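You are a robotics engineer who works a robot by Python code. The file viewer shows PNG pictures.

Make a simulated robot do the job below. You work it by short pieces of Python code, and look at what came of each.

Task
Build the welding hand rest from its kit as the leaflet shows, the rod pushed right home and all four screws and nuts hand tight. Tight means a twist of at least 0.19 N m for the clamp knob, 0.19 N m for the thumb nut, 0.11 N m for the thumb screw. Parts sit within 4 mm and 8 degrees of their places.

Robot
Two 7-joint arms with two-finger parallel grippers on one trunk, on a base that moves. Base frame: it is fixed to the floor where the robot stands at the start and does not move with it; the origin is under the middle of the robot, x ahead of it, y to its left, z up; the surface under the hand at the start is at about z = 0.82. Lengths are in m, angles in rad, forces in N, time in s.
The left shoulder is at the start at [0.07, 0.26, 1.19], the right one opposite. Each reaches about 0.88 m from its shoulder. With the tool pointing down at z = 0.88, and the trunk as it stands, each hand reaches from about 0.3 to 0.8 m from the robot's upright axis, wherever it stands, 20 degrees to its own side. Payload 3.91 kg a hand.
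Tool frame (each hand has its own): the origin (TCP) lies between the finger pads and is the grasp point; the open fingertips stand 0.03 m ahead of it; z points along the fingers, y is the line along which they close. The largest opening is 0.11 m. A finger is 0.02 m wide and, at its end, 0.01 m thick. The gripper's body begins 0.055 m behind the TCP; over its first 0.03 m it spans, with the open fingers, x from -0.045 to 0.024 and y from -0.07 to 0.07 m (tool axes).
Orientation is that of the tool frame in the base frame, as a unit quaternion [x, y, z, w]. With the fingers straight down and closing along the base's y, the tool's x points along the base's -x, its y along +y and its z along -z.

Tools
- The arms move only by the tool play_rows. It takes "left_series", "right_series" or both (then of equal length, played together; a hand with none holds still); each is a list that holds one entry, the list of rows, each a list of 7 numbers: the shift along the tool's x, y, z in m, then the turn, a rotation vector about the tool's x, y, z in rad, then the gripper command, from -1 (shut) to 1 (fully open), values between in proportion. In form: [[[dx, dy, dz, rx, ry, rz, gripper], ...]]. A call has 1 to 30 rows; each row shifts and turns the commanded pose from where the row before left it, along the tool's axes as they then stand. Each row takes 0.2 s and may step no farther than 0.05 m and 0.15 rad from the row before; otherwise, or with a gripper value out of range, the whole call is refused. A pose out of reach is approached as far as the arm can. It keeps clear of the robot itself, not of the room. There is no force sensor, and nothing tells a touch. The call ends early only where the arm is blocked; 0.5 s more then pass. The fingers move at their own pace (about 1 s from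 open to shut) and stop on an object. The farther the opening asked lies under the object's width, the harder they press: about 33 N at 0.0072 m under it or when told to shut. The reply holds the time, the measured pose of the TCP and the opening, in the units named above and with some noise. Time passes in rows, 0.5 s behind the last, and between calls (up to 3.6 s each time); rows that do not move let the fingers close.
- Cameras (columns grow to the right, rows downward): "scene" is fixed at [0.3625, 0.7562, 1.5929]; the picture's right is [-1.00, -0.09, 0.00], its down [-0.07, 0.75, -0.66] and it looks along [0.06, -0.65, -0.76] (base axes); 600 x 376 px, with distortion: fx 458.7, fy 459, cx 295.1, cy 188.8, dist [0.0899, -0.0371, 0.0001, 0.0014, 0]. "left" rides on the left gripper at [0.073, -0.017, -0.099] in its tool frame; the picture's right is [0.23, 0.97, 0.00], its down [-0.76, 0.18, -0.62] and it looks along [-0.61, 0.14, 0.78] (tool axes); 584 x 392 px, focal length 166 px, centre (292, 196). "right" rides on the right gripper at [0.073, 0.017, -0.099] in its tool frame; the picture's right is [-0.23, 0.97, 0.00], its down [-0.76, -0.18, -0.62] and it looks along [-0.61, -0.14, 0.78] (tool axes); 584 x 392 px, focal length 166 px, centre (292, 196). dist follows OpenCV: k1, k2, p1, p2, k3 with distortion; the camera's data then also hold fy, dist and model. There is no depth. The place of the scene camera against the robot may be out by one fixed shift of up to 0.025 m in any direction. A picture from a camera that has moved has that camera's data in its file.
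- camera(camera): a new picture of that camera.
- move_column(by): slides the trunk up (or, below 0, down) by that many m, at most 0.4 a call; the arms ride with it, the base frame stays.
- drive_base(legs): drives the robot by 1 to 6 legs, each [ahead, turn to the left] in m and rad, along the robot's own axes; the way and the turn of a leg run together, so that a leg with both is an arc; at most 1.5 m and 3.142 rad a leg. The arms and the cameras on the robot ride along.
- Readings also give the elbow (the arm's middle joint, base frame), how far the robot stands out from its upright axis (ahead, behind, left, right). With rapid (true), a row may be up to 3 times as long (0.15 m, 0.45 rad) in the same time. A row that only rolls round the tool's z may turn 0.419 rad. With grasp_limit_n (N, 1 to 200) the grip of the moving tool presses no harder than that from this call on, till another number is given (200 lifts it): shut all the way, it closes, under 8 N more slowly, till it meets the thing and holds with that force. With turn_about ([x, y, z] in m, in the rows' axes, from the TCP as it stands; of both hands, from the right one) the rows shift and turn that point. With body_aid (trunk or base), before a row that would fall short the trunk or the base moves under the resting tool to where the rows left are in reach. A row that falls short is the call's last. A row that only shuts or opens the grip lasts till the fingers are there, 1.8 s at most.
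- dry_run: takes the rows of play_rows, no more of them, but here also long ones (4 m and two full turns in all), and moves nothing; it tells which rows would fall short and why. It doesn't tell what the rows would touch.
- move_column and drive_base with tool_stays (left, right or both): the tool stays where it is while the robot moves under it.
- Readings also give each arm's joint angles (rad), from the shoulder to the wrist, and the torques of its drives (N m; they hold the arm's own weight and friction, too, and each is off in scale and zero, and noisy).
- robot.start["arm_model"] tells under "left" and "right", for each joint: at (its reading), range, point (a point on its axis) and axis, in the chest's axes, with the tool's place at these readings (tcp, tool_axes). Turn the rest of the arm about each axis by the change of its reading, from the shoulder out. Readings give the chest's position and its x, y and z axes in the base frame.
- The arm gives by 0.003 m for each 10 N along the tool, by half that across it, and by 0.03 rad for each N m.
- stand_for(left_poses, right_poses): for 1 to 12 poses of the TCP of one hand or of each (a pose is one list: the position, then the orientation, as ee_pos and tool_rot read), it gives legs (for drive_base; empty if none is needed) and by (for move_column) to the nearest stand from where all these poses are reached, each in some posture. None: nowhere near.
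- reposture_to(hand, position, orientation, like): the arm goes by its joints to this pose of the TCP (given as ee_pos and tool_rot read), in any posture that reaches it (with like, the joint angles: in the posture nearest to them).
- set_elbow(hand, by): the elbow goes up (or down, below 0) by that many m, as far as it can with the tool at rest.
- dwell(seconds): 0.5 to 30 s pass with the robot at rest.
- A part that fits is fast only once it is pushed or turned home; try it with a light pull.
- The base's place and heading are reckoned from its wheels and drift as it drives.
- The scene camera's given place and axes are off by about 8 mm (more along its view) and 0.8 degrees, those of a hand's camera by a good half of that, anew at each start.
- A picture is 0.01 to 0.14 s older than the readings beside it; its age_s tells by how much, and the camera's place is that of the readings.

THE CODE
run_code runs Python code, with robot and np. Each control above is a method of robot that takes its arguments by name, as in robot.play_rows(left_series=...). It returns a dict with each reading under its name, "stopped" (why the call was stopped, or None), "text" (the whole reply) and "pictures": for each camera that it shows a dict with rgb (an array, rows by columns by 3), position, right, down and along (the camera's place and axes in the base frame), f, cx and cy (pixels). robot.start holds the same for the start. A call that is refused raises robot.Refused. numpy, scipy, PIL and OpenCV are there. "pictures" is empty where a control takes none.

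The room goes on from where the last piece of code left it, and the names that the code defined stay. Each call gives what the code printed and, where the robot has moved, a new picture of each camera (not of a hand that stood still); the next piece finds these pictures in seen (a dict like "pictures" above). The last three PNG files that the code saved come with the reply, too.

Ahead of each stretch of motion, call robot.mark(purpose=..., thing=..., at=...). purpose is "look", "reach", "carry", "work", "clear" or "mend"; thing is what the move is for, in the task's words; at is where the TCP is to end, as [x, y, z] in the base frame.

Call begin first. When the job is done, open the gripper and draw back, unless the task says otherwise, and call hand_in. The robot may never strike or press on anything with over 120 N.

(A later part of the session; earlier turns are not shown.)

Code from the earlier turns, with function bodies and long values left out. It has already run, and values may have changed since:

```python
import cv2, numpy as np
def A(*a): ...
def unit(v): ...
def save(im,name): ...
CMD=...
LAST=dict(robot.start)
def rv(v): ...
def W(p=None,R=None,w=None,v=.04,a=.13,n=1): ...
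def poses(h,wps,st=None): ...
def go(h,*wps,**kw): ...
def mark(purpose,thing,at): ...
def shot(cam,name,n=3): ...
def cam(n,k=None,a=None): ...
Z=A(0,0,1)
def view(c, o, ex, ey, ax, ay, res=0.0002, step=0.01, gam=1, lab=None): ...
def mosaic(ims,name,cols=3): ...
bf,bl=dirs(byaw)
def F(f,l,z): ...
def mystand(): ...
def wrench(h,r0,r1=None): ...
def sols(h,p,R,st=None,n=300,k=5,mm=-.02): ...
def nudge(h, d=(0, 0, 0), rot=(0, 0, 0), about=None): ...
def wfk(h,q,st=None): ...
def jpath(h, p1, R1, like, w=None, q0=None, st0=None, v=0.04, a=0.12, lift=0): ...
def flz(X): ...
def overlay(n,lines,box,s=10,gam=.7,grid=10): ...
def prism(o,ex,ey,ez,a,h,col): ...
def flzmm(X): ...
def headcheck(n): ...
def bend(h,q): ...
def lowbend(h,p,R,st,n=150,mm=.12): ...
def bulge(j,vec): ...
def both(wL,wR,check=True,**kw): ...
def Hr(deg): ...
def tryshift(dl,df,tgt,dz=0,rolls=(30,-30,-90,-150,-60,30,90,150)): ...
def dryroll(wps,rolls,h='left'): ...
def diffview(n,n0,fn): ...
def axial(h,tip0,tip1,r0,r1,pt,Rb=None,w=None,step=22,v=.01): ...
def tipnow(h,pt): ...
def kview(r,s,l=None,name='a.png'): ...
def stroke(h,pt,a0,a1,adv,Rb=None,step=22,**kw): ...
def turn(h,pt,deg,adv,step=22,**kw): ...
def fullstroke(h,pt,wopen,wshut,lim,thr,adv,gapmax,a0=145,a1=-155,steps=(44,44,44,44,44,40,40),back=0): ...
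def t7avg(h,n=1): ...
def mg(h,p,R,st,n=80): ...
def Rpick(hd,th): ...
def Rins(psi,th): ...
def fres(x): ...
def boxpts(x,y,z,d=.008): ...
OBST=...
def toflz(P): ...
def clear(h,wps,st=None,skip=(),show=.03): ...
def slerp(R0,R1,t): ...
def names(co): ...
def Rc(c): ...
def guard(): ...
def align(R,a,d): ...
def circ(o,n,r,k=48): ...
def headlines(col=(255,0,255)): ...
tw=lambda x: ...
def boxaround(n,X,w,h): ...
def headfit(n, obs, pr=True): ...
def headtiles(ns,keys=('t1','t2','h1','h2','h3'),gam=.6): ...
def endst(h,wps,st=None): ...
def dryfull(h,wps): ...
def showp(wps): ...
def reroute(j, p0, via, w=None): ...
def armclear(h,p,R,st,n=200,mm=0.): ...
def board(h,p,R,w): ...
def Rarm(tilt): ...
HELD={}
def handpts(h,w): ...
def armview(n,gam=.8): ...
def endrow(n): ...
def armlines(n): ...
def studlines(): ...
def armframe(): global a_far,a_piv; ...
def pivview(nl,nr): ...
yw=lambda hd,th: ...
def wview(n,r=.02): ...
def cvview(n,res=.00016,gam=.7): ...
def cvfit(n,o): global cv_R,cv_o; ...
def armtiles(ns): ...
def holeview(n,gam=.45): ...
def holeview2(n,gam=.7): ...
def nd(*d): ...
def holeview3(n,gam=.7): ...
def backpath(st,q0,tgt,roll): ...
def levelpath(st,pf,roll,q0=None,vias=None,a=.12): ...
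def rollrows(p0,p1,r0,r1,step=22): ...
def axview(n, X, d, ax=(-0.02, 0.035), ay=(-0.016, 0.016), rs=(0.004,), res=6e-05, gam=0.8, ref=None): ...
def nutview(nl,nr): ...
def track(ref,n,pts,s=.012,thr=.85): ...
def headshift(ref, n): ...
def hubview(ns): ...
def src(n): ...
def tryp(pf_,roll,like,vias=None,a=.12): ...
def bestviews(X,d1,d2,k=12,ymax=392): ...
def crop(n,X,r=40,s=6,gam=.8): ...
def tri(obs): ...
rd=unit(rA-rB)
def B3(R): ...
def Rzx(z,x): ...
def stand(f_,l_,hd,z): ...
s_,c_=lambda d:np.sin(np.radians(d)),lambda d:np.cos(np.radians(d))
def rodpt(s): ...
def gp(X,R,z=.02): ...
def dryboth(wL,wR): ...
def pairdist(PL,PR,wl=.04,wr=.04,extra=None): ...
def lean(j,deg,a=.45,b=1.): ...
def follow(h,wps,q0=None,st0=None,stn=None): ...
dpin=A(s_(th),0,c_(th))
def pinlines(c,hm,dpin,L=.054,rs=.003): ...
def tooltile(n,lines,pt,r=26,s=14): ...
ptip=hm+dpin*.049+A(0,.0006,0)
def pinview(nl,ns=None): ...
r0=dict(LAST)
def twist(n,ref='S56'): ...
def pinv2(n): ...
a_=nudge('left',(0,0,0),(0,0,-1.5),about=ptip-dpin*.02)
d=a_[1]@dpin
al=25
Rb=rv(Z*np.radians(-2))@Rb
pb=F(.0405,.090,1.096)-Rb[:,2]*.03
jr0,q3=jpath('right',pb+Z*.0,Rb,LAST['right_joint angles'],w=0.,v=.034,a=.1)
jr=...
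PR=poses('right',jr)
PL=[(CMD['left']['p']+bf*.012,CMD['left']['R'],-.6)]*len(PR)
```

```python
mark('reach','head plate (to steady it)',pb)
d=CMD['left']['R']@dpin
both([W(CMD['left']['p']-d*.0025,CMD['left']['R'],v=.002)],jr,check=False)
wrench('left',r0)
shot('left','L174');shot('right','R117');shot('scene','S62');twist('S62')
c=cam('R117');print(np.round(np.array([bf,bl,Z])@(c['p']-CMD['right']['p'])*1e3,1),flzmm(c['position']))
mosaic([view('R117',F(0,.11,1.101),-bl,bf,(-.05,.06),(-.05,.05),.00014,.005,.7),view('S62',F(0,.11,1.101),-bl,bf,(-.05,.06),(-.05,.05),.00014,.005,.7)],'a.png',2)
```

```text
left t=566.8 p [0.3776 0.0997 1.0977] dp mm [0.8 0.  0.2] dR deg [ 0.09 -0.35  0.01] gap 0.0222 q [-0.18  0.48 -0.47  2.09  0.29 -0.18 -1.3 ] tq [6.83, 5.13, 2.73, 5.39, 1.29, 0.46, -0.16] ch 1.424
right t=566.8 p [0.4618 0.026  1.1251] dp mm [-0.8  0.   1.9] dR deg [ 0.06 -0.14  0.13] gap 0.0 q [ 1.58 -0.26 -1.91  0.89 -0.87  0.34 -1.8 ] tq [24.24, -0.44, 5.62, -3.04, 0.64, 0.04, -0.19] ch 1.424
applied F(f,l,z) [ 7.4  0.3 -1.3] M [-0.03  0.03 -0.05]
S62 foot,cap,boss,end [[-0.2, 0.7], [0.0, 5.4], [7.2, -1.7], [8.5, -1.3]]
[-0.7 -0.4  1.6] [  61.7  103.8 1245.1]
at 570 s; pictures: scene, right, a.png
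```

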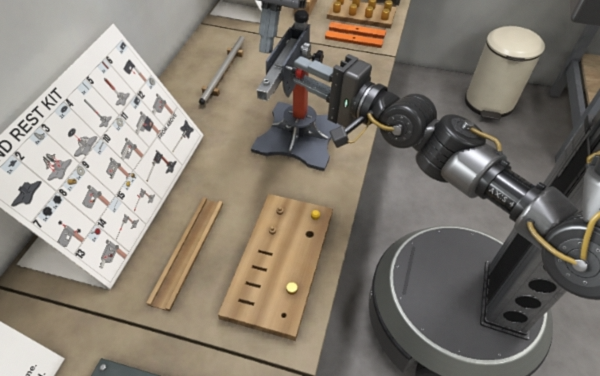

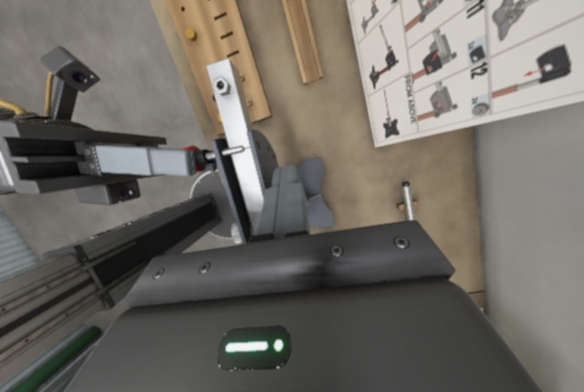

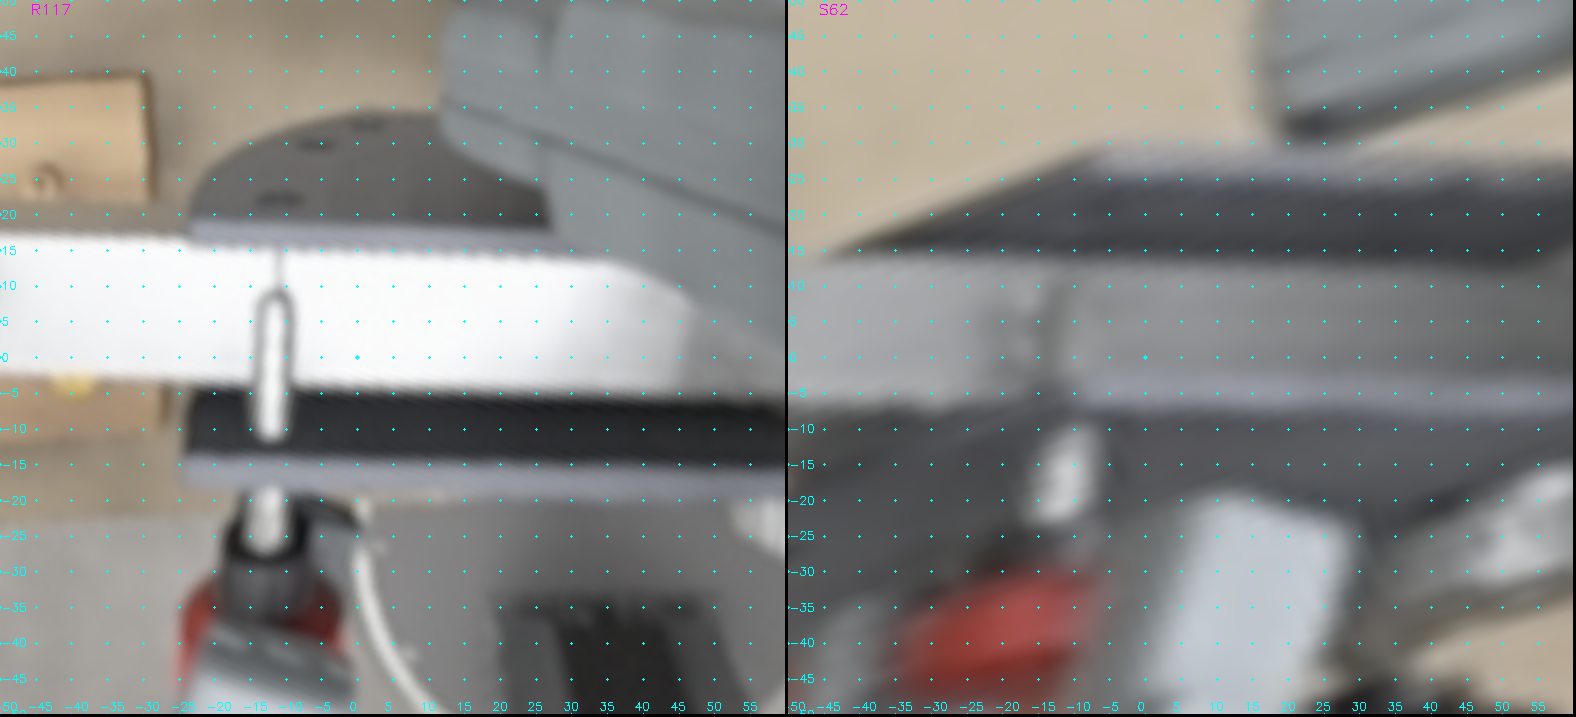

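```python
rr0=dict(LAST)
mark('work','red pin',CMD['left']['p']+d*.012)
go('right',W(*nudge('right',(-9.5,0,0)),v=.003))
wrench('right',rr0);wrench('left',r0)
shot('right','R118')
both([W(CMD['left']['p']+d*.005,CMD['left']['R'],v=.0017)],[W(*nudge('right',(-3,0,0)),v=.001)],check=False)
wrench('right',rr0);wrench('left',r0)
shot('left','L175');shot('right','R119');shot('scene','S63');twist('S63')
def topv(n): return view(n,F(0,.11,1.101),-bl,bf,(-.035,.04),(-.045,.04),.00014,.005,.7)
mosaic([topv('R117'),topv('R118'),topv('R119')],'a.png',3);save(pinv2('L175'),'b.png')
```

```text
right t=571.0 p [0.454  0.0296 1.1244] dp mm [0.6 1.4 1.2] dR deg [ 0.06 -0.14  0.13] gap 0.0 q [ 1.58 -0.24 -1.89  0.95 -0.88  0.3  -1.78] tq [24.12, -0.42, 5.39, -2.63, 0.59, 0.02, -0.21] ch 1.424
applied F(f,l,z) [-0.5 -0.2 -0.3] M [-0.   -0.08 -0.01]
applied F(f,l,z) [10.9 -1.1 -1.7] M [ 0.04 -0.03  0.  ]
left t=573.8 p [0.3809 0.0976 1.099 ] dp mm [-0.7 -0.7  1.5] dR deg [ 0.1  -0.53  0.19] gap 0.0222 q [-0.18  0.47 -0.47  2.08  0.28 -0.18 -1.3 ] tq [7.9, 4.26, 2.07, 4.31, 0.87, -0.08, -0.04] ch 1.4241
right t=573.8 p [0.4529 0.0295 1.1254] dp mm [2.4 0.6 2.2] dR deg [-0.05 -0.36  0.08] gap 0.0 q [ 1.58 -0.24 -1.88  0.96 -0.88  0.3  -1.77] tq [23.27, -0.96, 6.43, -1.08, 0.44, 0.74, -0.15] ch 1.4241
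applied F(f,l,z) [-4.4 -1.4  1.1] M [ 0.19 -0.06 -0.06]
applied F(f,l,z) [13.9 -3.  -3.6] M [-0.11  0.17  0.01]
S63 foot,cap,boss,end [[0.1, 0.7], [0.5, 1.6], [7.2, -2.2], [8.5, -2.1]]
L175 [  16.1  119.3 1101.9]
at 579 s; pictures: scene, right, left, a.png, b.png
```

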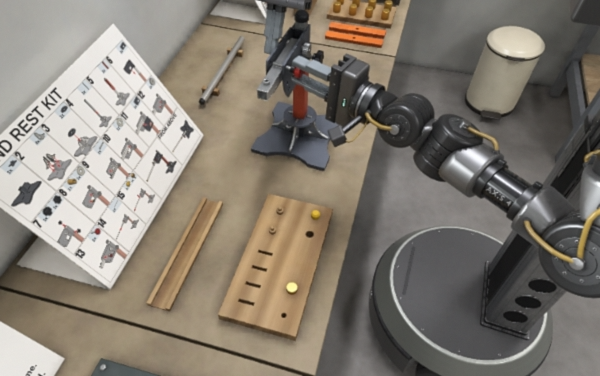

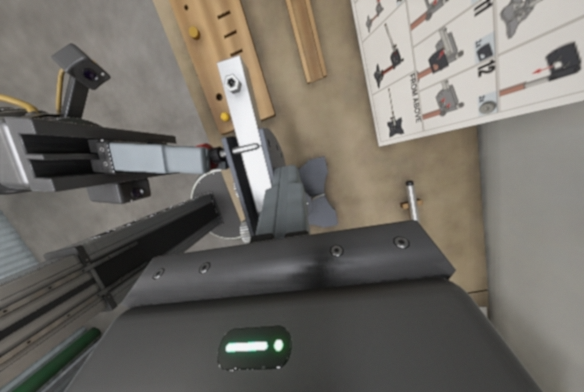

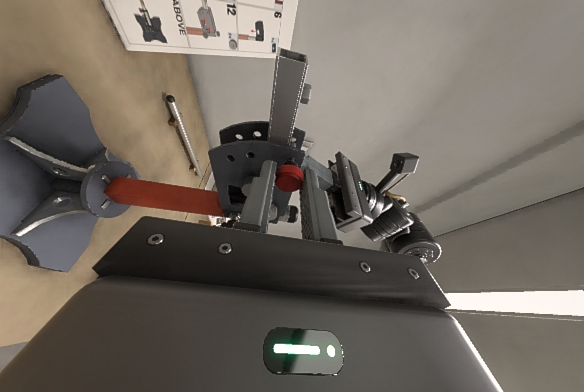

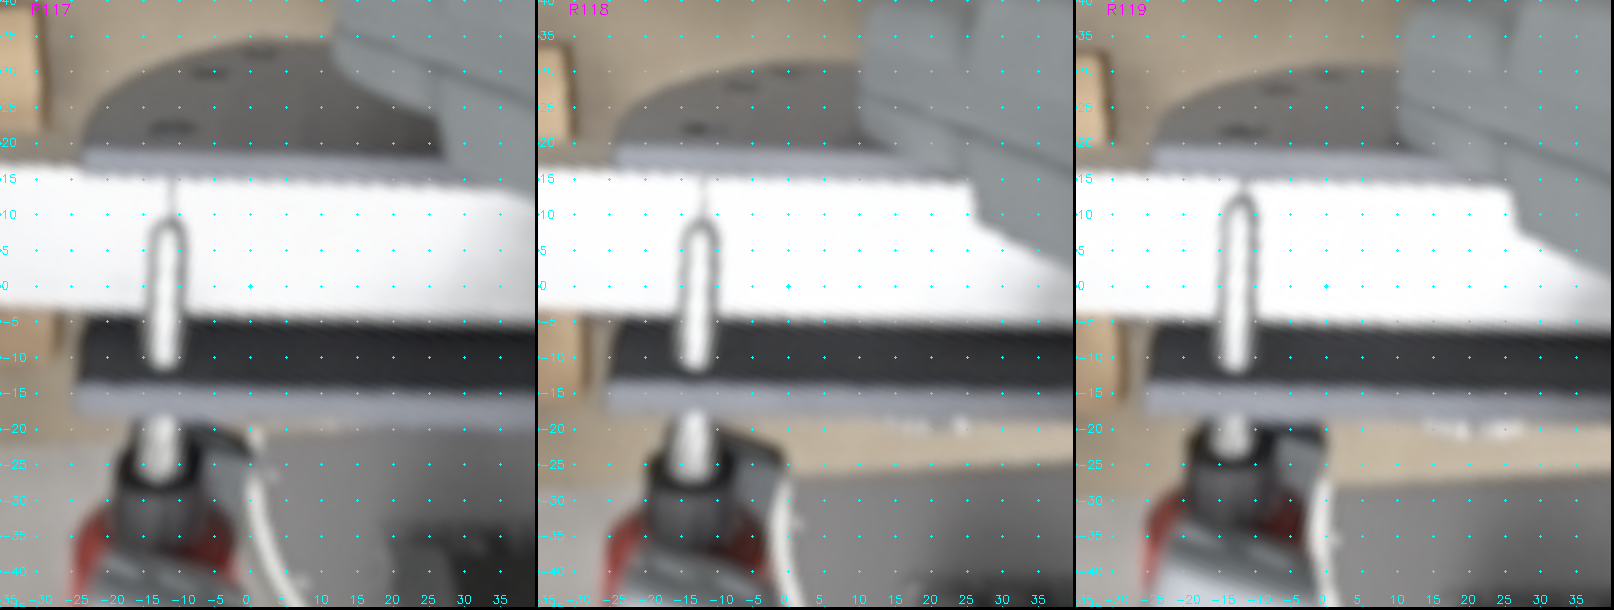

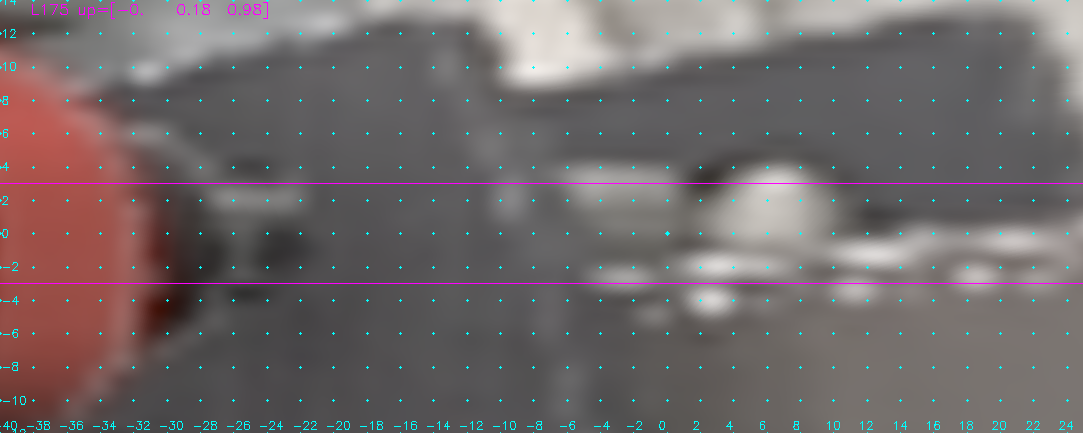

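```python
both([W(CMD['left']['p']+d*.0035,CMD['left']['R'],v=.001)],[W(*nudge('right',(-4.5,0,0)),v=.0012)],check=False)
wrench('right',rr0);wrench('left',r0)
shot('left','L176');shot('right','R120');shot('scene','S64');twist('S64')
mosaic([topv('R119'),topv('R120')],'a.png',3);save(pinv2('L176'),'b.png')
```

```text
left t=584.3 p [0.3845 0.0963 1.0995] dp mm [-0.4 -1.1  1.9] dR deg [-0.04 -0.62 -0.17] gap 0.0222 q [-0.17  0.47 -0.47  2.07  0.28 -0.18 -1.3 ] tq [6.7, 5.65, 2.97, 3.21, 1.25, -0.38, -0.1] ch 1.4242
right t=584.3 p [0.4501 0.0286 1.1252] dp mm [ 4.  -1.4  2. ] dR deg [-0.09 -0.61 -0.3 ] gap 0.0 q [ 1.58 -0.23 -1.88  0.99 -0.88  0.27 -1.76] tq [21.96, -3.36, 6.57, 0.94, -0.51, 1.65, -0.11] ch 1.4242
applied F(f,l,z) [-10.9  -2.7   1.9] M [-0.06 -0.19 -0.18]
applied F(f,l,z) [11.9  0.7 -5.1] M [-0.06  0.09 -0.17]
S64 foot,cap,boss,end [[0.1, 0.7], [-1.3, 2.4], [4.5, -2.1], [5.4, -1.9]]
L176 [  19.6  119.2 1102.5]
at 589 s; pictures: scene, left, a.png, b.png
```

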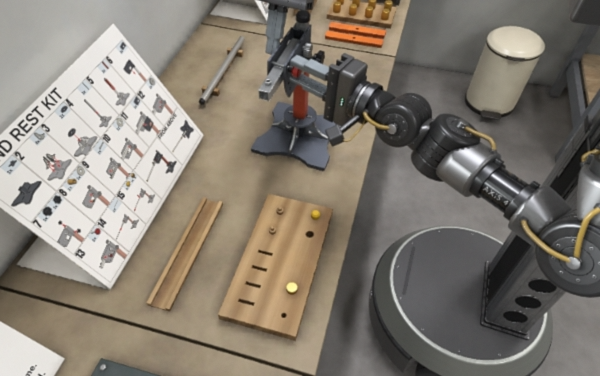

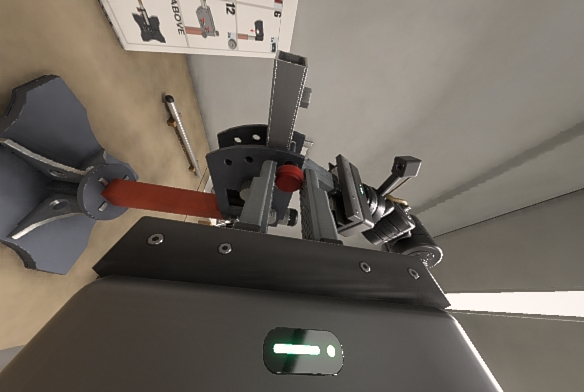

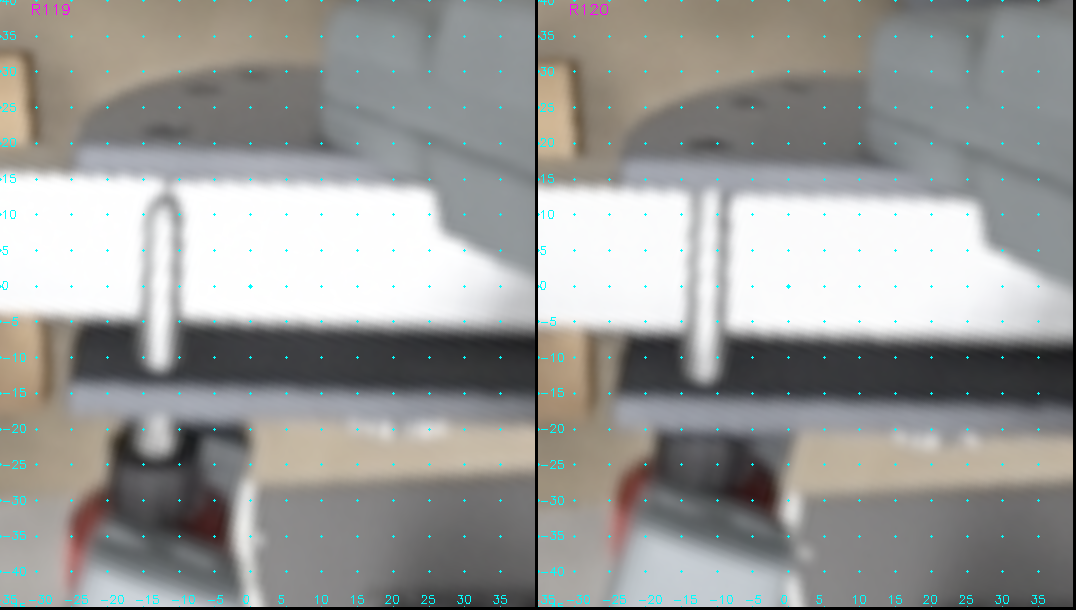

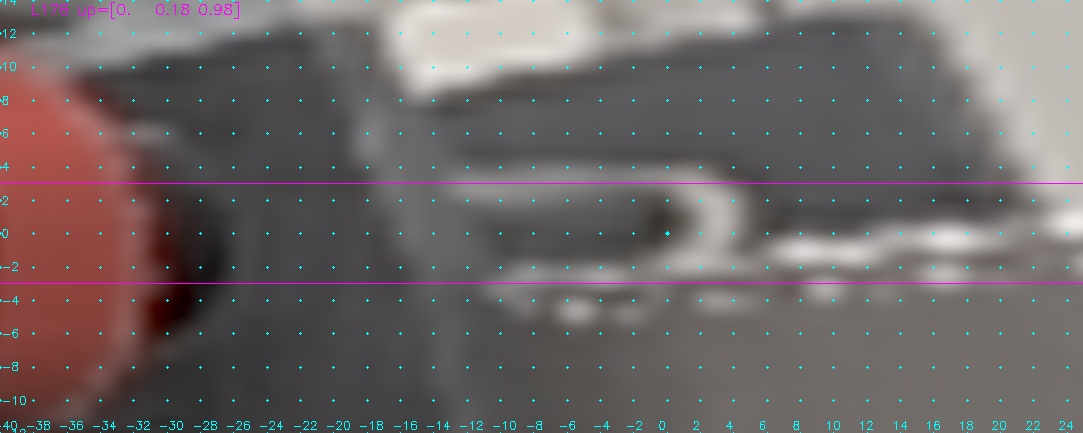

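```python
both([W(CMD['left']['p']+d*.0035,CMD['left']['R'],v=.001)],[W(*nudge('right',(-2,0,0)),v=.0006)],check=False)
wrench('right',rr0);wrench('left',r0)
shot('left','L177');shot('right','R121');shot('scene','S65');twist('S65')
mosaic([topv('R120'),topv('R121')],'a.png',3);save(pinv2('L177'),'b.png')
```

```text
left t=594.4 p [0.3863 0.0966 1.0991] dp mm [-2.   0.2  1.4] dR deg [ 0.14 -0.6  -0.1 ] gap 0.0222 q [-0.16  0.47 -0.47  2.07  0.28 -0.19 -1.3 ] tq [7.77, 4.82, 2.15, 3.62, 1.28, -0.42, -0.19] ch 1.4236
right t=594.4 p [0.4497 0.0287 1.1252] dp mm [ 5.6 -1.8  2. ] dR deg [-0.11 -0.76 -0.34] gap 0.0 q [ 1.58 -0.23 -1.88  1.   -0.88  0.26 -1.76] tq [19.89, -3.55, 6.54, 1.47, -0.34, 1.96, -0.11] ch 1.4236
applied F(f,l,z) [-11.2  -1.8  -1.1] M [ 0.21 -0.03 -0.1 ]
applied F(f,l,z) [14.4 -1.9 -4.6] M [0.04 0.18 0.11]
S65 foot,cap,boss,end [[0.1, 0.8], [-1.6, 2.9], [4.7, -2.3], [5.8, -2.0]]
L177 [  21.7  119.1 1101.7]
at 594 s; pictures: scene, a.png, b.png
```

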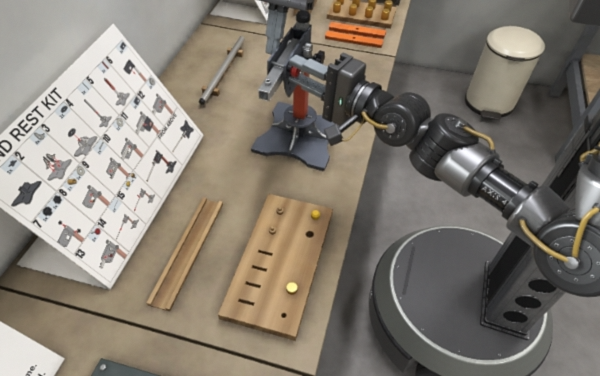

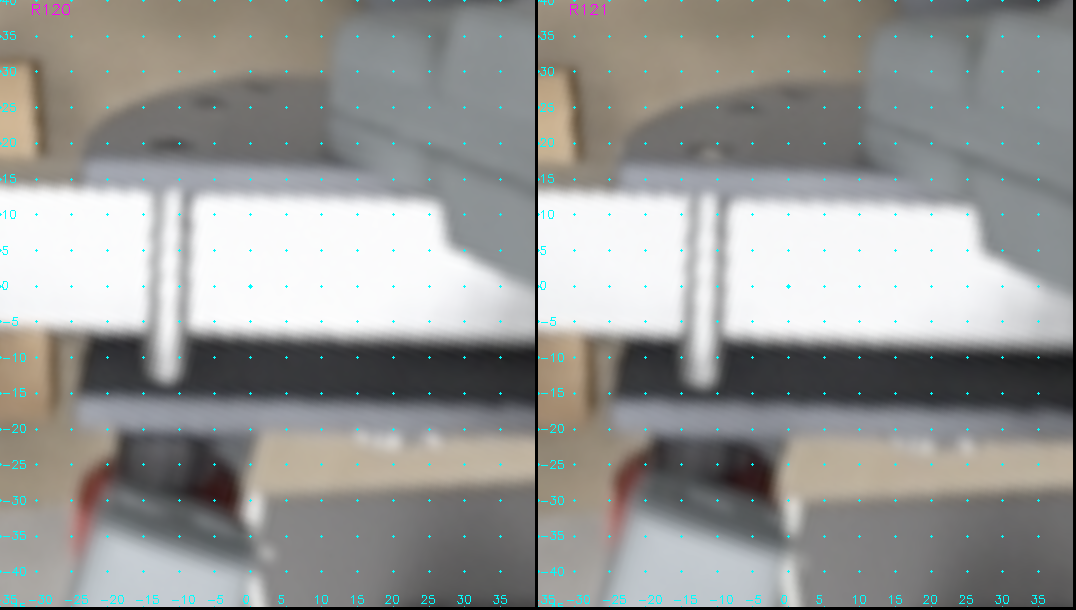

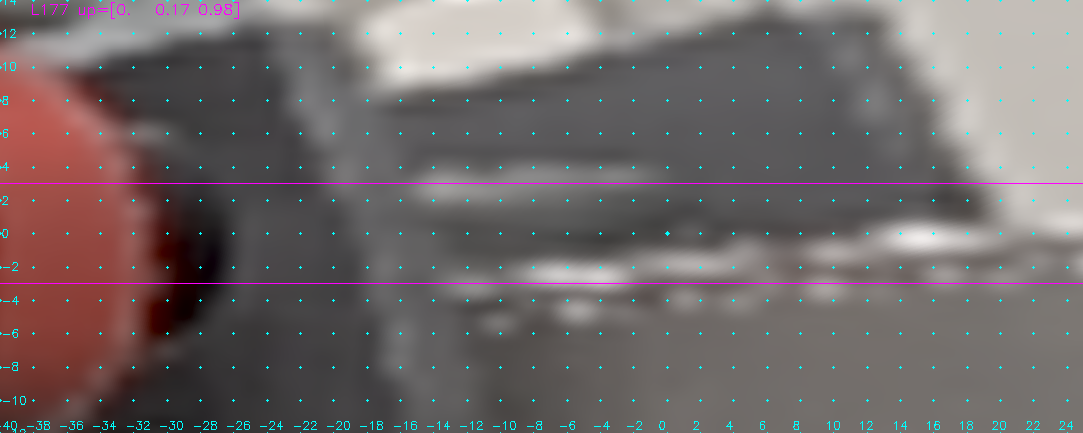

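```python
both([W(CMD['left']['p']+d*.003,CMD['left']['R'],v=.001)],[W(*nudge('right',(-1.8,0,0)),v=.0006)],check=False)
wrench('right',rr0);wrench('left',r0)
shot('left','L178');shot('right','R122');shot('scene','S66');twist('S66')
mosaic([topv('R121'),topv('R122')],'a.png',3);save(np.vstack([pinv2('L177'),pinv2('L178')]),'b.png')
```

```text
left t=595.4 p [0.389  0.0959 1.0986] dp mm [-2.2  0.2  0.9] dR deg [ 0.17 -0.49 -0.35] gap 0.0228 q [-0.15  0.48 -0.47  2.06  0.27 -0.19 -1.29] tq [8.94, 5.78, 4.23, 2.82, 1.79, -0.63, -0.08] ch 1.4236
right t=595.4 p [0.4499 0.0282 1.1254] dp mm [ 7.5 -2.7  2.2] dR deg [-0.13 -1.03 -0.65] gap 0.0 q [ 1.58 -0.22 -1.87  1.01 -0.87  0.25 -1.75] tq [19.79, -5.18, 7.14, 3.45, -0.91, 2.74, -0.13] ch 1.4236
applied F(f,l,z) [-17.   -3.6   1.7] M [ 0.07 -0.22 -0.16]
applied F(f,l,z) [18.6  0.9 -4.8] M [-0.04  0.23 -0.15]
S66 foot,cap,boss,end [[0.0, 0.8], [-1.6, 2.8], [5.8, -2.9], [7.0, -2.8]]
L177 [  21.7  119.1 1101.7]
L178 [  24.5  119.  1101.3]
at 595 s; pictures: scene, a.png, b.png
```

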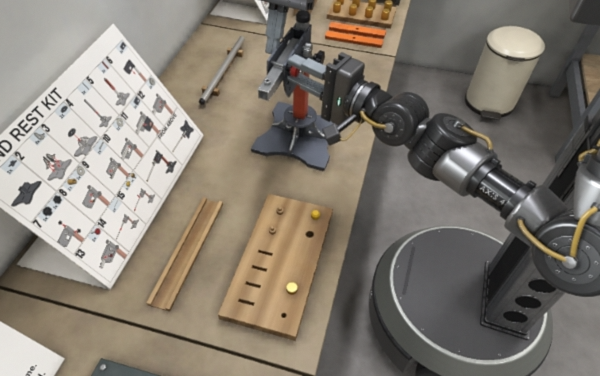

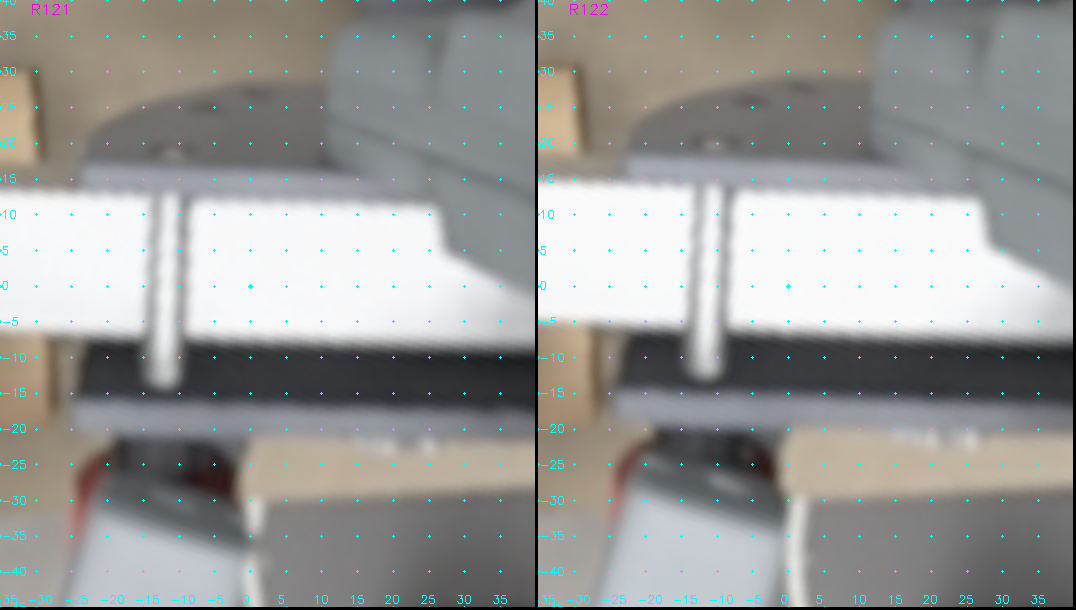

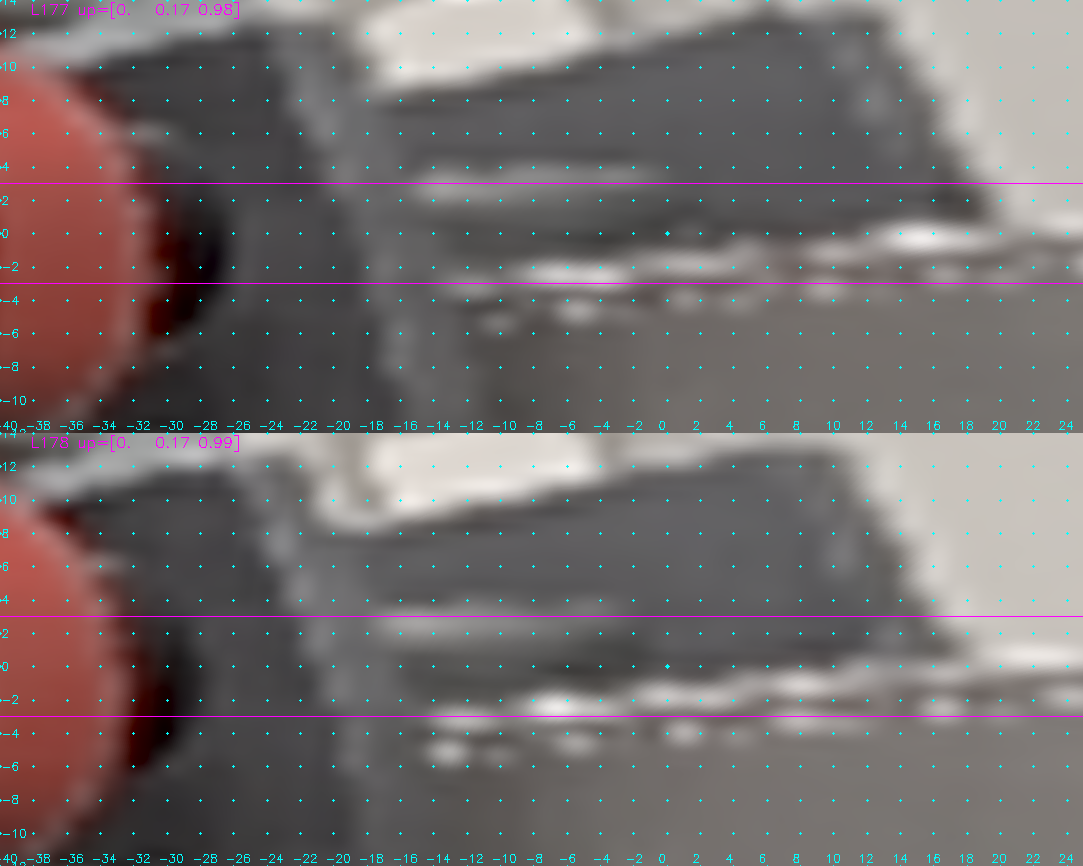

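```python
mark('clear','red pin',CMD['left']['p']-d*.007)
both([W(CMD['left']['p']-d*.006,CMD['left']['R'],v=.002),W(w=.036,n=2)],[W(*nudge('right',(11,0,0)),v=.0035)],check=False)
del HELD['left']
wrench('right',rr0);wrench('left',r0)
shot('left','L179');shot('right','R123');shot('scene','S67');twist('S67')
mosaic([topv('R123'),view('R123',F(0,.15,1.1),-bl,bf,(-.06,.05),(-.045,.04),.00014,.005,.7)],'a.png',3)
```

```text
left t=597.0 p [0.3872 0.097  1.0973] dp mm [ 1.8 -0.2 -0.3] dR deg [ 0.38 -0.37 -0.03] gap 0.0353 q [-0.16  0.47 -0.47  2.07  0.28 -0.19 -1.3 ] tq [6.16, 5.1, 1.79, 6.11, 1.03, 0.81, -0.24] ch 1.4239
right t=597.0 p [0.4541 0.0305 1.1248] dp mm [1.  2.2 1.6] dR deg [-0.1   0.02  0.25] gap 0.0 q [ 1.58 -0.25 -1.89  0.95 -0.88  0.3  -1.78] tq [23.7, 0.51, 6.02, -2.39, 0.47, -0.19, -0.11] ch 1.4239
applied F(f,l,z) [-0.4 -0.8 -0.5] M [ 0.1  -0.17 -0.16]
applied F(f,l,z) [ 3.7 -0.4 -0.5] M [ 0.02 -0.07 -0.04]
S67 foot,cap,boss,end [[0.1, 0.7], [-0.1, 1.7], [3.2, -0.8], [3.8, -0.8]]
at 597 s; pictures: scene, right, left, a.png
```

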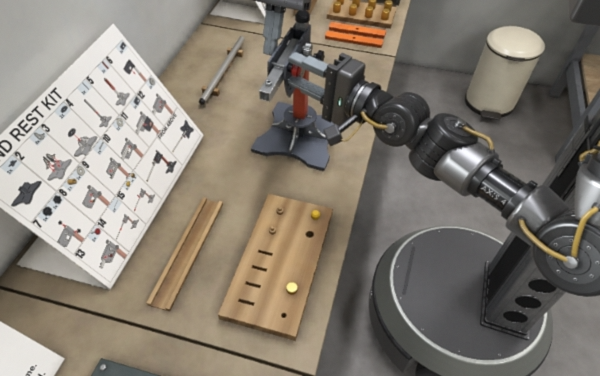

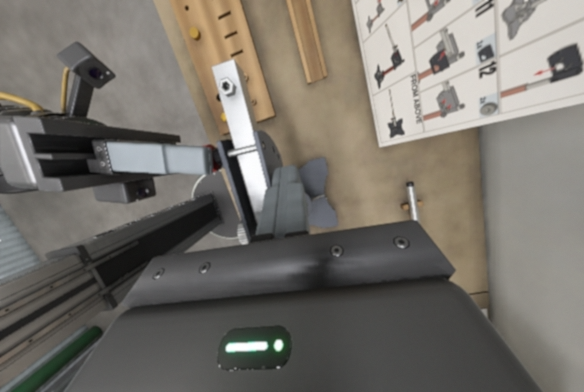

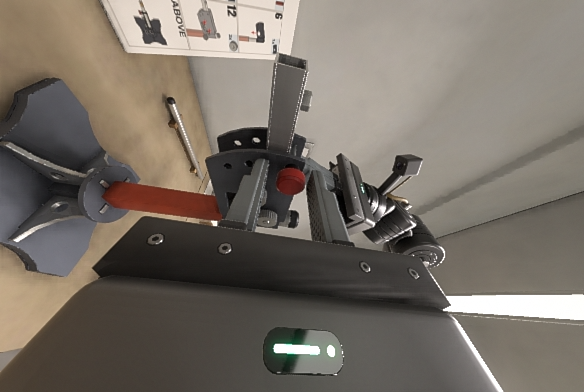

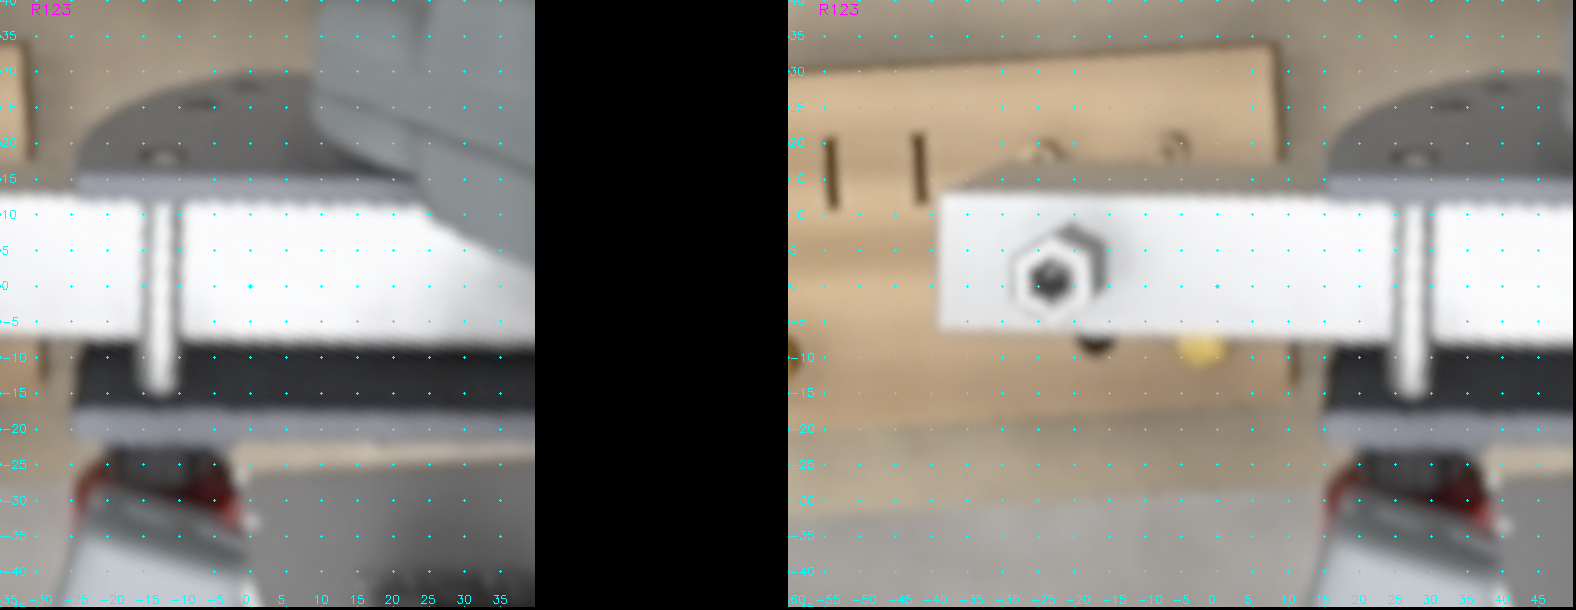

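```python
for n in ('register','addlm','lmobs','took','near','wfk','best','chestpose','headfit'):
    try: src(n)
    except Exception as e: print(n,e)
S1=stand(-.383,-.067,14.3,1.424)
aL=30;nL=A(c_(aL),0,s_(aL));gL=A(0,0,.012);gR=A(0,0,.0195)
def rodR(n,side,a):
    # n: nose direction, side: direction from the rod to the wrist, both in (f,l,z); a: lean toward the tail
    n=unit(np.array(n,float));u=np.array(side,float);u=unit(u-n*(u@n));return Rzx(-u*c_(a)+n*s_(a),n)
for X in(F(.05,0,1.24),F(.08,.03,1.24),F(.10,.0,1.22),F(.12,.05,1.22)):
  for psi in(0,14,30):
    n=A(c_(psi),s_(psi),0);u=A(-s_(psi),c_(psi),0);nw=bf*n[0]+bl*n[1]
    RL=rodR(n,u,aL);out=[mg('left',X-RL@gL,RL,S1)]
    for e in(0,25):
        RR=rodR(n,-u*c_(e)+A(0,0,s_(e)),0);out.append(mg('right',X-nw*.048-RR@gR,RR,S1))
    print(flzmm(X),psi,np.round(out,2))
```

```text
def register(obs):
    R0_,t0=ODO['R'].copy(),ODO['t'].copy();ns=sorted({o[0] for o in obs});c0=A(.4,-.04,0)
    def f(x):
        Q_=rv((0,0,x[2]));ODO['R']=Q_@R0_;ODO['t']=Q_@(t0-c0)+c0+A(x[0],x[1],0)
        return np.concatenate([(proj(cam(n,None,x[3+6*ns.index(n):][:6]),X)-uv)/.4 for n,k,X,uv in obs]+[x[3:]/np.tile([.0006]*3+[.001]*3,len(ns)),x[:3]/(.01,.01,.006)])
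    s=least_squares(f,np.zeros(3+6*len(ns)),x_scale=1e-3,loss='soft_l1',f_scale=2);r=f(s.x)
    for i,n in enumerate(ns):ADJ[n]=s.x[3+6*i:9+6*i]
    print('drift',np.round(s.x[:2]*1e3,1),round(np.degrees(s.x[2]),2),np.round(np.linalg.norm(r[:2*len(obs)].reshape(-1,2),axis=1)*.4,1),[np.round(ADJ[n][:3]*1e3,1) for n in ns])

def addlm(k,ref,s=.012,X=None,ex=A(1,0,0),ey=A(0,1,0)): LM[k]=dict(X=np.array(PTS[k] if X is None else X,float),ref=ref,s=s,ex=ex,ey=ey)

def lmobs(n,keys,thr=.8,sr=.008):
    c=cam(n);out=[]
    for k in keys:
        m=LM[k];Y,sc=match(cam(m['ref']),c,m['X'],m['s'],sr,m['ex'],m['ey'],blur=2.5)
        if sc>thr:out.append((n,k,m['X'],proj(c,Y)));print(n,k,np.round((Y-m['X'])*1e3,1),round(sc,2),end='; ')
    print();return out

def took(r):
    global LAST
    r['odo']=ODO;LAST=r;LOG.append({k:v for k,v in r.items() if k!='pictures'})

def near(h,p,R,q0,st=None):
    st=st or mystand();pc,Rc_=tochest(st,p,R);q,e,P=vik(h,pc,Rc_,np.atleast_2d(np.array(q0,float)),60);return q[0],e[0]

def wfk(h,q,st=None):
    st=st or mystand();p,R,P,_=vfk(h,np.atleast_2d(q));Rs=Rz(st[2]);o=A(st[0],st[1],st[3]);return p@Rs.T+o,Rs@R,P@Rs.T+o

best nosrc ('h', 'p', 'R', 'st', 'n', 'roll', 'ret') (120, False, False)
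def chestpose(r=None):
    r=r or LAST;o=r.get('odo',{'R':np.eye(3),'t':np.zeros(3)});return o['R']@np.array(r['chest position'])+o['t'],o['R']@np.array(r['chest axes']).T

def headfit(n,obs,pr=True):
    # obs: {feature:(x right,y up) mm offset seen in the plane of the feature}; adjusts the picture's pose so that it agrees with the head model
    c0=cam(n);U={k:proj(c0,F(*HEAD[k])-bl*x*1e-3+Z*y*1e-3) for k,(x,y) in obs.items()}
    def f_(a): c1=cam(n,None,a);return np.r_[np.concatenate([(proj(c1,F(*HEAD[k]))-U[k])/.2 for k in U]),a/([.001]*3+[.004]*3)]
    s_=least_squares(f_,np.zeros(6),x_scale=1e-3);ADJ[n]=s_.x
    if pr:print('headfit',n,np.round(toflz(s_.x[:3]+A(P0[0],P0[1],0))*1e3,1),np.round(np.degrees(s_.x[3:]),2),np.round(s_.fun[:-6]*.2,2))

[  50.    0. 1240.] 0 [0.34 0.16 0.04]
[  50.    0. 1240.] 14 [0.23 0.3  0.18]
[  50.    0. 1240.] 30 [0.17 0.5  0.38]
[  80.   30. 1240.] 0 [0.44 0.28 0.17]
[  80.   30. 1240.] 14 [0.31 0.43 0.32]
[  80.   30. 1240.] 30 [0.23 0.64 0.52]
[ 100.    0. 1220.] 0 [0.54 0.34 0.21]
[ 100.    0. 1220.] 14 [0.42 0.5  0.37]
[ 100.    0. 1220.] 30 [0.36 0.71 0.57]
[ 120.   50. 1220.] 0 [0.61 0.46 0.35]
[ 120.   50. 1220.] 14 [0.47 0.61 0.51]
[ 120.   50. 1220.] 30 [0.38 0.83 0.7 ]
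at 597 s; pictures: none, as the robot has not moved
```

```python
leg=[.16,np.radians(14)]
st0=mystand();B0=A(st0[0],st0[1],0);Qb=rv(Z*leg[1]);hd=rv(Z*np.radians(st0[2]))
def ride(p,R,s=1.,inv=False):
    t=leg[1]*s;Bs=B0+hd@A(leg[0]*np.sin(t)/leg[1],leg[0]*(1-np.cos(t))/leg[1],0);Q_=rv(Z*t)
    return (B0+Q_.T@(p-Bs),Q_.T@R) if inv else (Bs+Q_@(p-B0),Q_@R)
B1=ride(B0,np.eye(3))[0];S1=(B1[0],B1[1],st0[2]+14,st0[3]);print(flzmm(B1))
sR,sL=.150,.102
rdf=np.array([bf,bl,Z])@rd;RpR=rodR((rdf[0],rdf[1],0),(0,0,1),0);ppR=rodpt(sR)-RpR@gR;print(flzmm(ppR),B3(RpR));sols('right',ppR,RpR,S1,k=3)
XH=F(.11,.03,1.235);psi=14;nH=A(c_(psi),s_(psi),0);uH=A(-s_(psi),c_(psi),0);nw=bf*nH[0]+bl*nH[1]
RLh=rodR(nH,uH,aL);pLh=XH-RLh@gL;RRh=rodR(nH,-uH*c_(12)+A(0,0,s_(12)),0);pRh=XH-nw*(sR-sL)-RRh@gR
pw,Rw=ride(pLh-RLh[:,2]*.06,RLh,inv=True);ph,Rh=ride(ppR+Z*.075,RpR,inv=True);print(flzmm(pw),flzmm(ph))
sols('left',pw,Rw,k=4);sols('right',ph,Rh,k=3)
bL=[W(CMD['left']['p']-d*.022,CMD['left']['R'],v=.011)];eL=endst('left',bL)
jl0,qL=jpath('left',pw,Rw,LAST['left_joint angles'],w=.045,st0=eL,v=.03,a=.1);print(np.round(qL,2));showp(jl0)
jr0,qR=jpath('right',ph,Rh,[1.4,.4,-2.1,1.1,-.9,0,-2.0],w=.04,v=.035,a=.1);print(np.round(qR,2))
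jr=reroute(jr0,CMD['right']['p'],[(.13,F(.055,.035,1.15)),(.3,F(.072,-.05,1.15)),(.5,F(.078,-.15,1.10)),(.75,F(.078,-.26,1.015))]);showp(jr)
OBST['pin']=((-.036,.02),(.109,.133),(1.089,1.113));OBST['plate']=((.013,.022),(0,.136),(1.028,1.114))
clear('left',bL+jl0,show=.04);clear('right',jr,show=.04)
PL=poses('left',bL+jl0);PR=poses('right',jr);n_=max(len(PL),len(PR));PL+=[PL[-1]]*(n_-len(PL));PR+=[PR[-1]]*(n_-len(PR));print(pairdist(PL,PR))
dryboth(bL+jl0,jr)
for h,p_,R_ in(('left',pw,Rw),('right',ph,Rh)):
    clear(h,[W(*ride(p_,R_,s),w=.045) for s in np.linspace(0,1,9)],st=dict(p=p_,R=R_,g=-.2),show=.08)
```

```text
[-383.2  -67.     0. ]
[ 276.2 -161.9  855.9] [[-0.06, 1.0, 0.0], [1.0, 0.06, 0.0], [0.0, 0.0, -1.0]]
  m 0.39 [ 0.63 -0.   -0.01  0.74 -0.01 -1.37  1.77] elbow z 1.14
  m 0.19 [ 0.75  0.12 -0.23  0.54 -0.71 -1.18  2.52] elbow z 1.17
  m 0.01 [ 1.23  0.09 -2.56  0.62 -0.59  0.48 -1.98] elbow z 1.27
[ -75.5  -50.2 1235. ] [  75.4 -339.   930.9]
  m 0.16 [ 0.21  0.    0.05  2.22 -1.26 -0.35 -0.77] elbow z 1.06
  m 0.29 [ 0.21  0.09 -0.05  2.23 -1.12 -0.35 -0.76] elbow z 1.06
  m 0.28 [ 0.49  0.64 -0.86  2.24 -0.23 -0.31 -0.7 ] elbow z 1.15
  m 0.28 [ 1.06  0.76 -1.74  2.23  0.43 -0.32 -0.65] elbow z 1.28
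  m 0.02 [ 1.54  0.51 -2.55  2.23  1.1  -0.34 -0.6 ] elbow z 1.39
  m 0.35 [ 0.58 -0.   -0.    1.07 -0.04 -1.66  1.8 ] elbow z 1.13
  m 0.11 [ 0.77  0.13 -0.06  0.74 -1.18 -1.42  2.89] elbow z 1.18
  m 0.48 [ 1.33  0.26 -2.08  0.87 -0.98  0.17 -2.24] elbow z 1.32
  m -0.00 [ 1.47  0.18 -2.57  1.   -0.6   0.38 -1.87] elbow z 1.36
[ 0.43  0.58 -0.74  2.24 -0.34 -0.32 -0.71]
[ -65  106 1115] [ -59   85 1132] [ -55   64 1149] [ -53   43 1166] [ -54   20 1184] [ -56   -1 1200] [ -61  -20 1214] [ -68  -37 1226] [ -76  -50 1235]
[ 1.35  0.25 -2.16  0.89 -0.93  0.21 -2.18]
[  46   57 1143] [  56   30 1150] [  64   -5 1150] [  71  -43 1150] [  76  -79 1143] [  77 -115 1123] [  78 -150 1100] [  79 -184 1078] [  79 -216 1053] [  78 -246 1027] [  78 -273 1003] [  77 -297  979] [  76 -320  955] [  75 -339  931]
11 rows; {'finger-stud2': (10, 2), 'finger-arm': (17, 3), 'finger-cover': (8, 4), 'finger-nut2': (2, 2), 'finger-pin': (3, 0), 'finger-nut1': (8, 3), 'finger-plate': (36, 4), 'finger-stud1': (19, 3), 'finger-post': (13, 5), 'cam-cover': (39, 6), 'cam-pin': (26, 6)}
14 rows; {'finger-plate': (0, 0), 'finger-post': (9, 1), 'finger-stud1': (24, 0), 'finger-arm': (13, 0), 'finger-cover': (29, 0), 'finger-nut1': (35, 0), 'finger-pin': (30, 0), 'body-post': (33, 0)}
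[63, 97, 106, 112, 116, 119, 124, 130, 146, 163, 185, 209, 234, 250]
  dry 14 every row is in reach
9 rows; {'body-post': (46, 2), 'cam-post': (77, 0), 'finger-post': (55, 4), 'body-cover': (52, 8), 'body-nut1': (65, 3), 'body-pin': (52, 4), 'body-stud1': (73, 3), 'body-arm': (66, 8), 'body-plate': (51, 8), 'body-boss': (58, 8), 'cam-plate': (80, 4), 'wrist-pin': (75, 6), 'wrist-cover': (78, 7)}
9 rows; {}
at 597 s; pictures: scene
```

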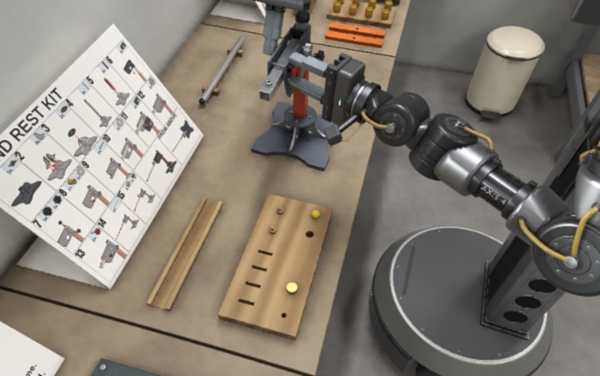

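```python
jl=reroute(jl0,eL['p'],[(.3,F(-.088,.10,1.15)),(.65,F(-.085,.025,1.205))])
bR=[W(*nudge('right',(12,-2,10)),v=.02)];eR=endst('right',bR)
jr0,qR=jpath('right',ph,Rh,[1.4,.4,-2.1,1.1,-.9,0,-2.0],w=.04,st0=eR,v=.035,a=.1)
jr=reroute(jr0,eR['p'],[(.13,F(.066,.035,1.152)),(.3,F(.08,-.05,1.15)),(.5,F(.08,-.15,1.10)),(.75,F(.078,-.26,1.015))])
clear('left',jl,st=eL,show=.03);clear('right',jr,st=eR,show=.03)
wL,wR=bL+jl,bR+jr
PL=poses('left',wL);PR=poses('right',wR);n_=max(len(PL),len(PR));PL+=[PL[-1]]*(n_-len(PL));PR+=[PR[-1]]*(n_-len(PR));print(pairdist(PL,PR))
ok=dryboth(wL,wR)
```

```text
9 rows; {'finger-stud2': (27, 0), 'finger-nut2': (22, 0), 'finger-pin': (12, 0)}
14 rows; {'finger-plate': (7, 0), 'finger-arm': (23, 0), 'finger-post': (18, 1)}
[71, 84, 104, 116, 132, 139, 140, 138, 144, 152, 162, 185, 209, 234, 250]
  dry 15 every row is in reach
at 597 s; pictures: scene
```

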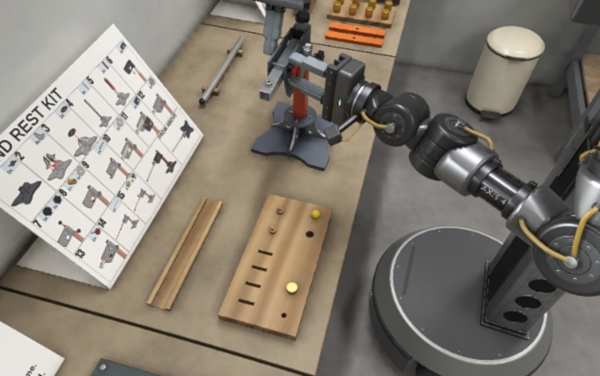

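```python
jr=[dict(k,w=None) if i<4 else k for i,k in enumerate(jr)];print(jr[0].keys(),[round(g,2) for p,R,g in poses('right',bR+jr)])
mark('clear','red pin',pw)
both(wL,bR+jr,check=False)
shot('left','L180');shot('right','R124');shot('scene','S68');twist('S68')
print(LAST['left_elbow'],LAST['right_elbow'])
for h in CMD:
    P_=wfk(h,LAST[h+'_joint angles'],S1)[2][0];print(h,np.round(toflz(P_)*1e3).astype(int).tolist())
```

```text
dict_keys(['p', 'R', 'w', 'v', 'a', 'n']) [-1.0, -1.0, -1.0, -1.0, -1.0, -0.27, -0.27, -0.27, -0.27, -0.27, -0.27, -0.27, -0.27, -0.27, -0.27]
left t=600.6 p [ 0.3206 -0.0718  1.2338] dp mm [ 0.8 -1.7 -1.2] dR deg [ 0.11 -0.23  0.08] gap 0.0443 q [ 0.42  0.57 -0.72  2.23 -0.36 -0.32 -0.72] tq [12.46, 3.51, 4.04, 4.19, 1.91, 0.63, -0.2] ch 1.4235
right t=600.6 p [ 0.3999 -0.3854  0.9311] dp mm [3.1 1.3 0.2] dR deg [0.1  0.06 0.31] gap 0.0399 q [ 1.36  0.24 -2.19  0.88 -0.91  0.23 -2.17] tq [25.15, -0.28, 3.55, -3.42, -0.19, -0.11, -0.24] ch 1.4235
S68 foot,cap,boss,end [[0.4, -0.1], [-0.4, 1.0], [3.4, -0.8], [3.9, -0.8]]
[0.1842, 0.3862, 1.1308] [0.2012, -0.4124, 1.3285]
left [[-362, 132, 1424], [-380, 202, 1424], [-357, 271, 1336], [-276, 421, 1132], [-108, 283, 1219], [-70, 217, 1235], [-32, 177, 1235]]
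right [[-269, -232, 1424], [-251, -302, 1424], [-140, -301, 1401], [116, -276, 1329], [263, -150, 1198], [278, -159, 1123], [279, -159, 1068]]
at 601 s; pictures: scene, right, left
```

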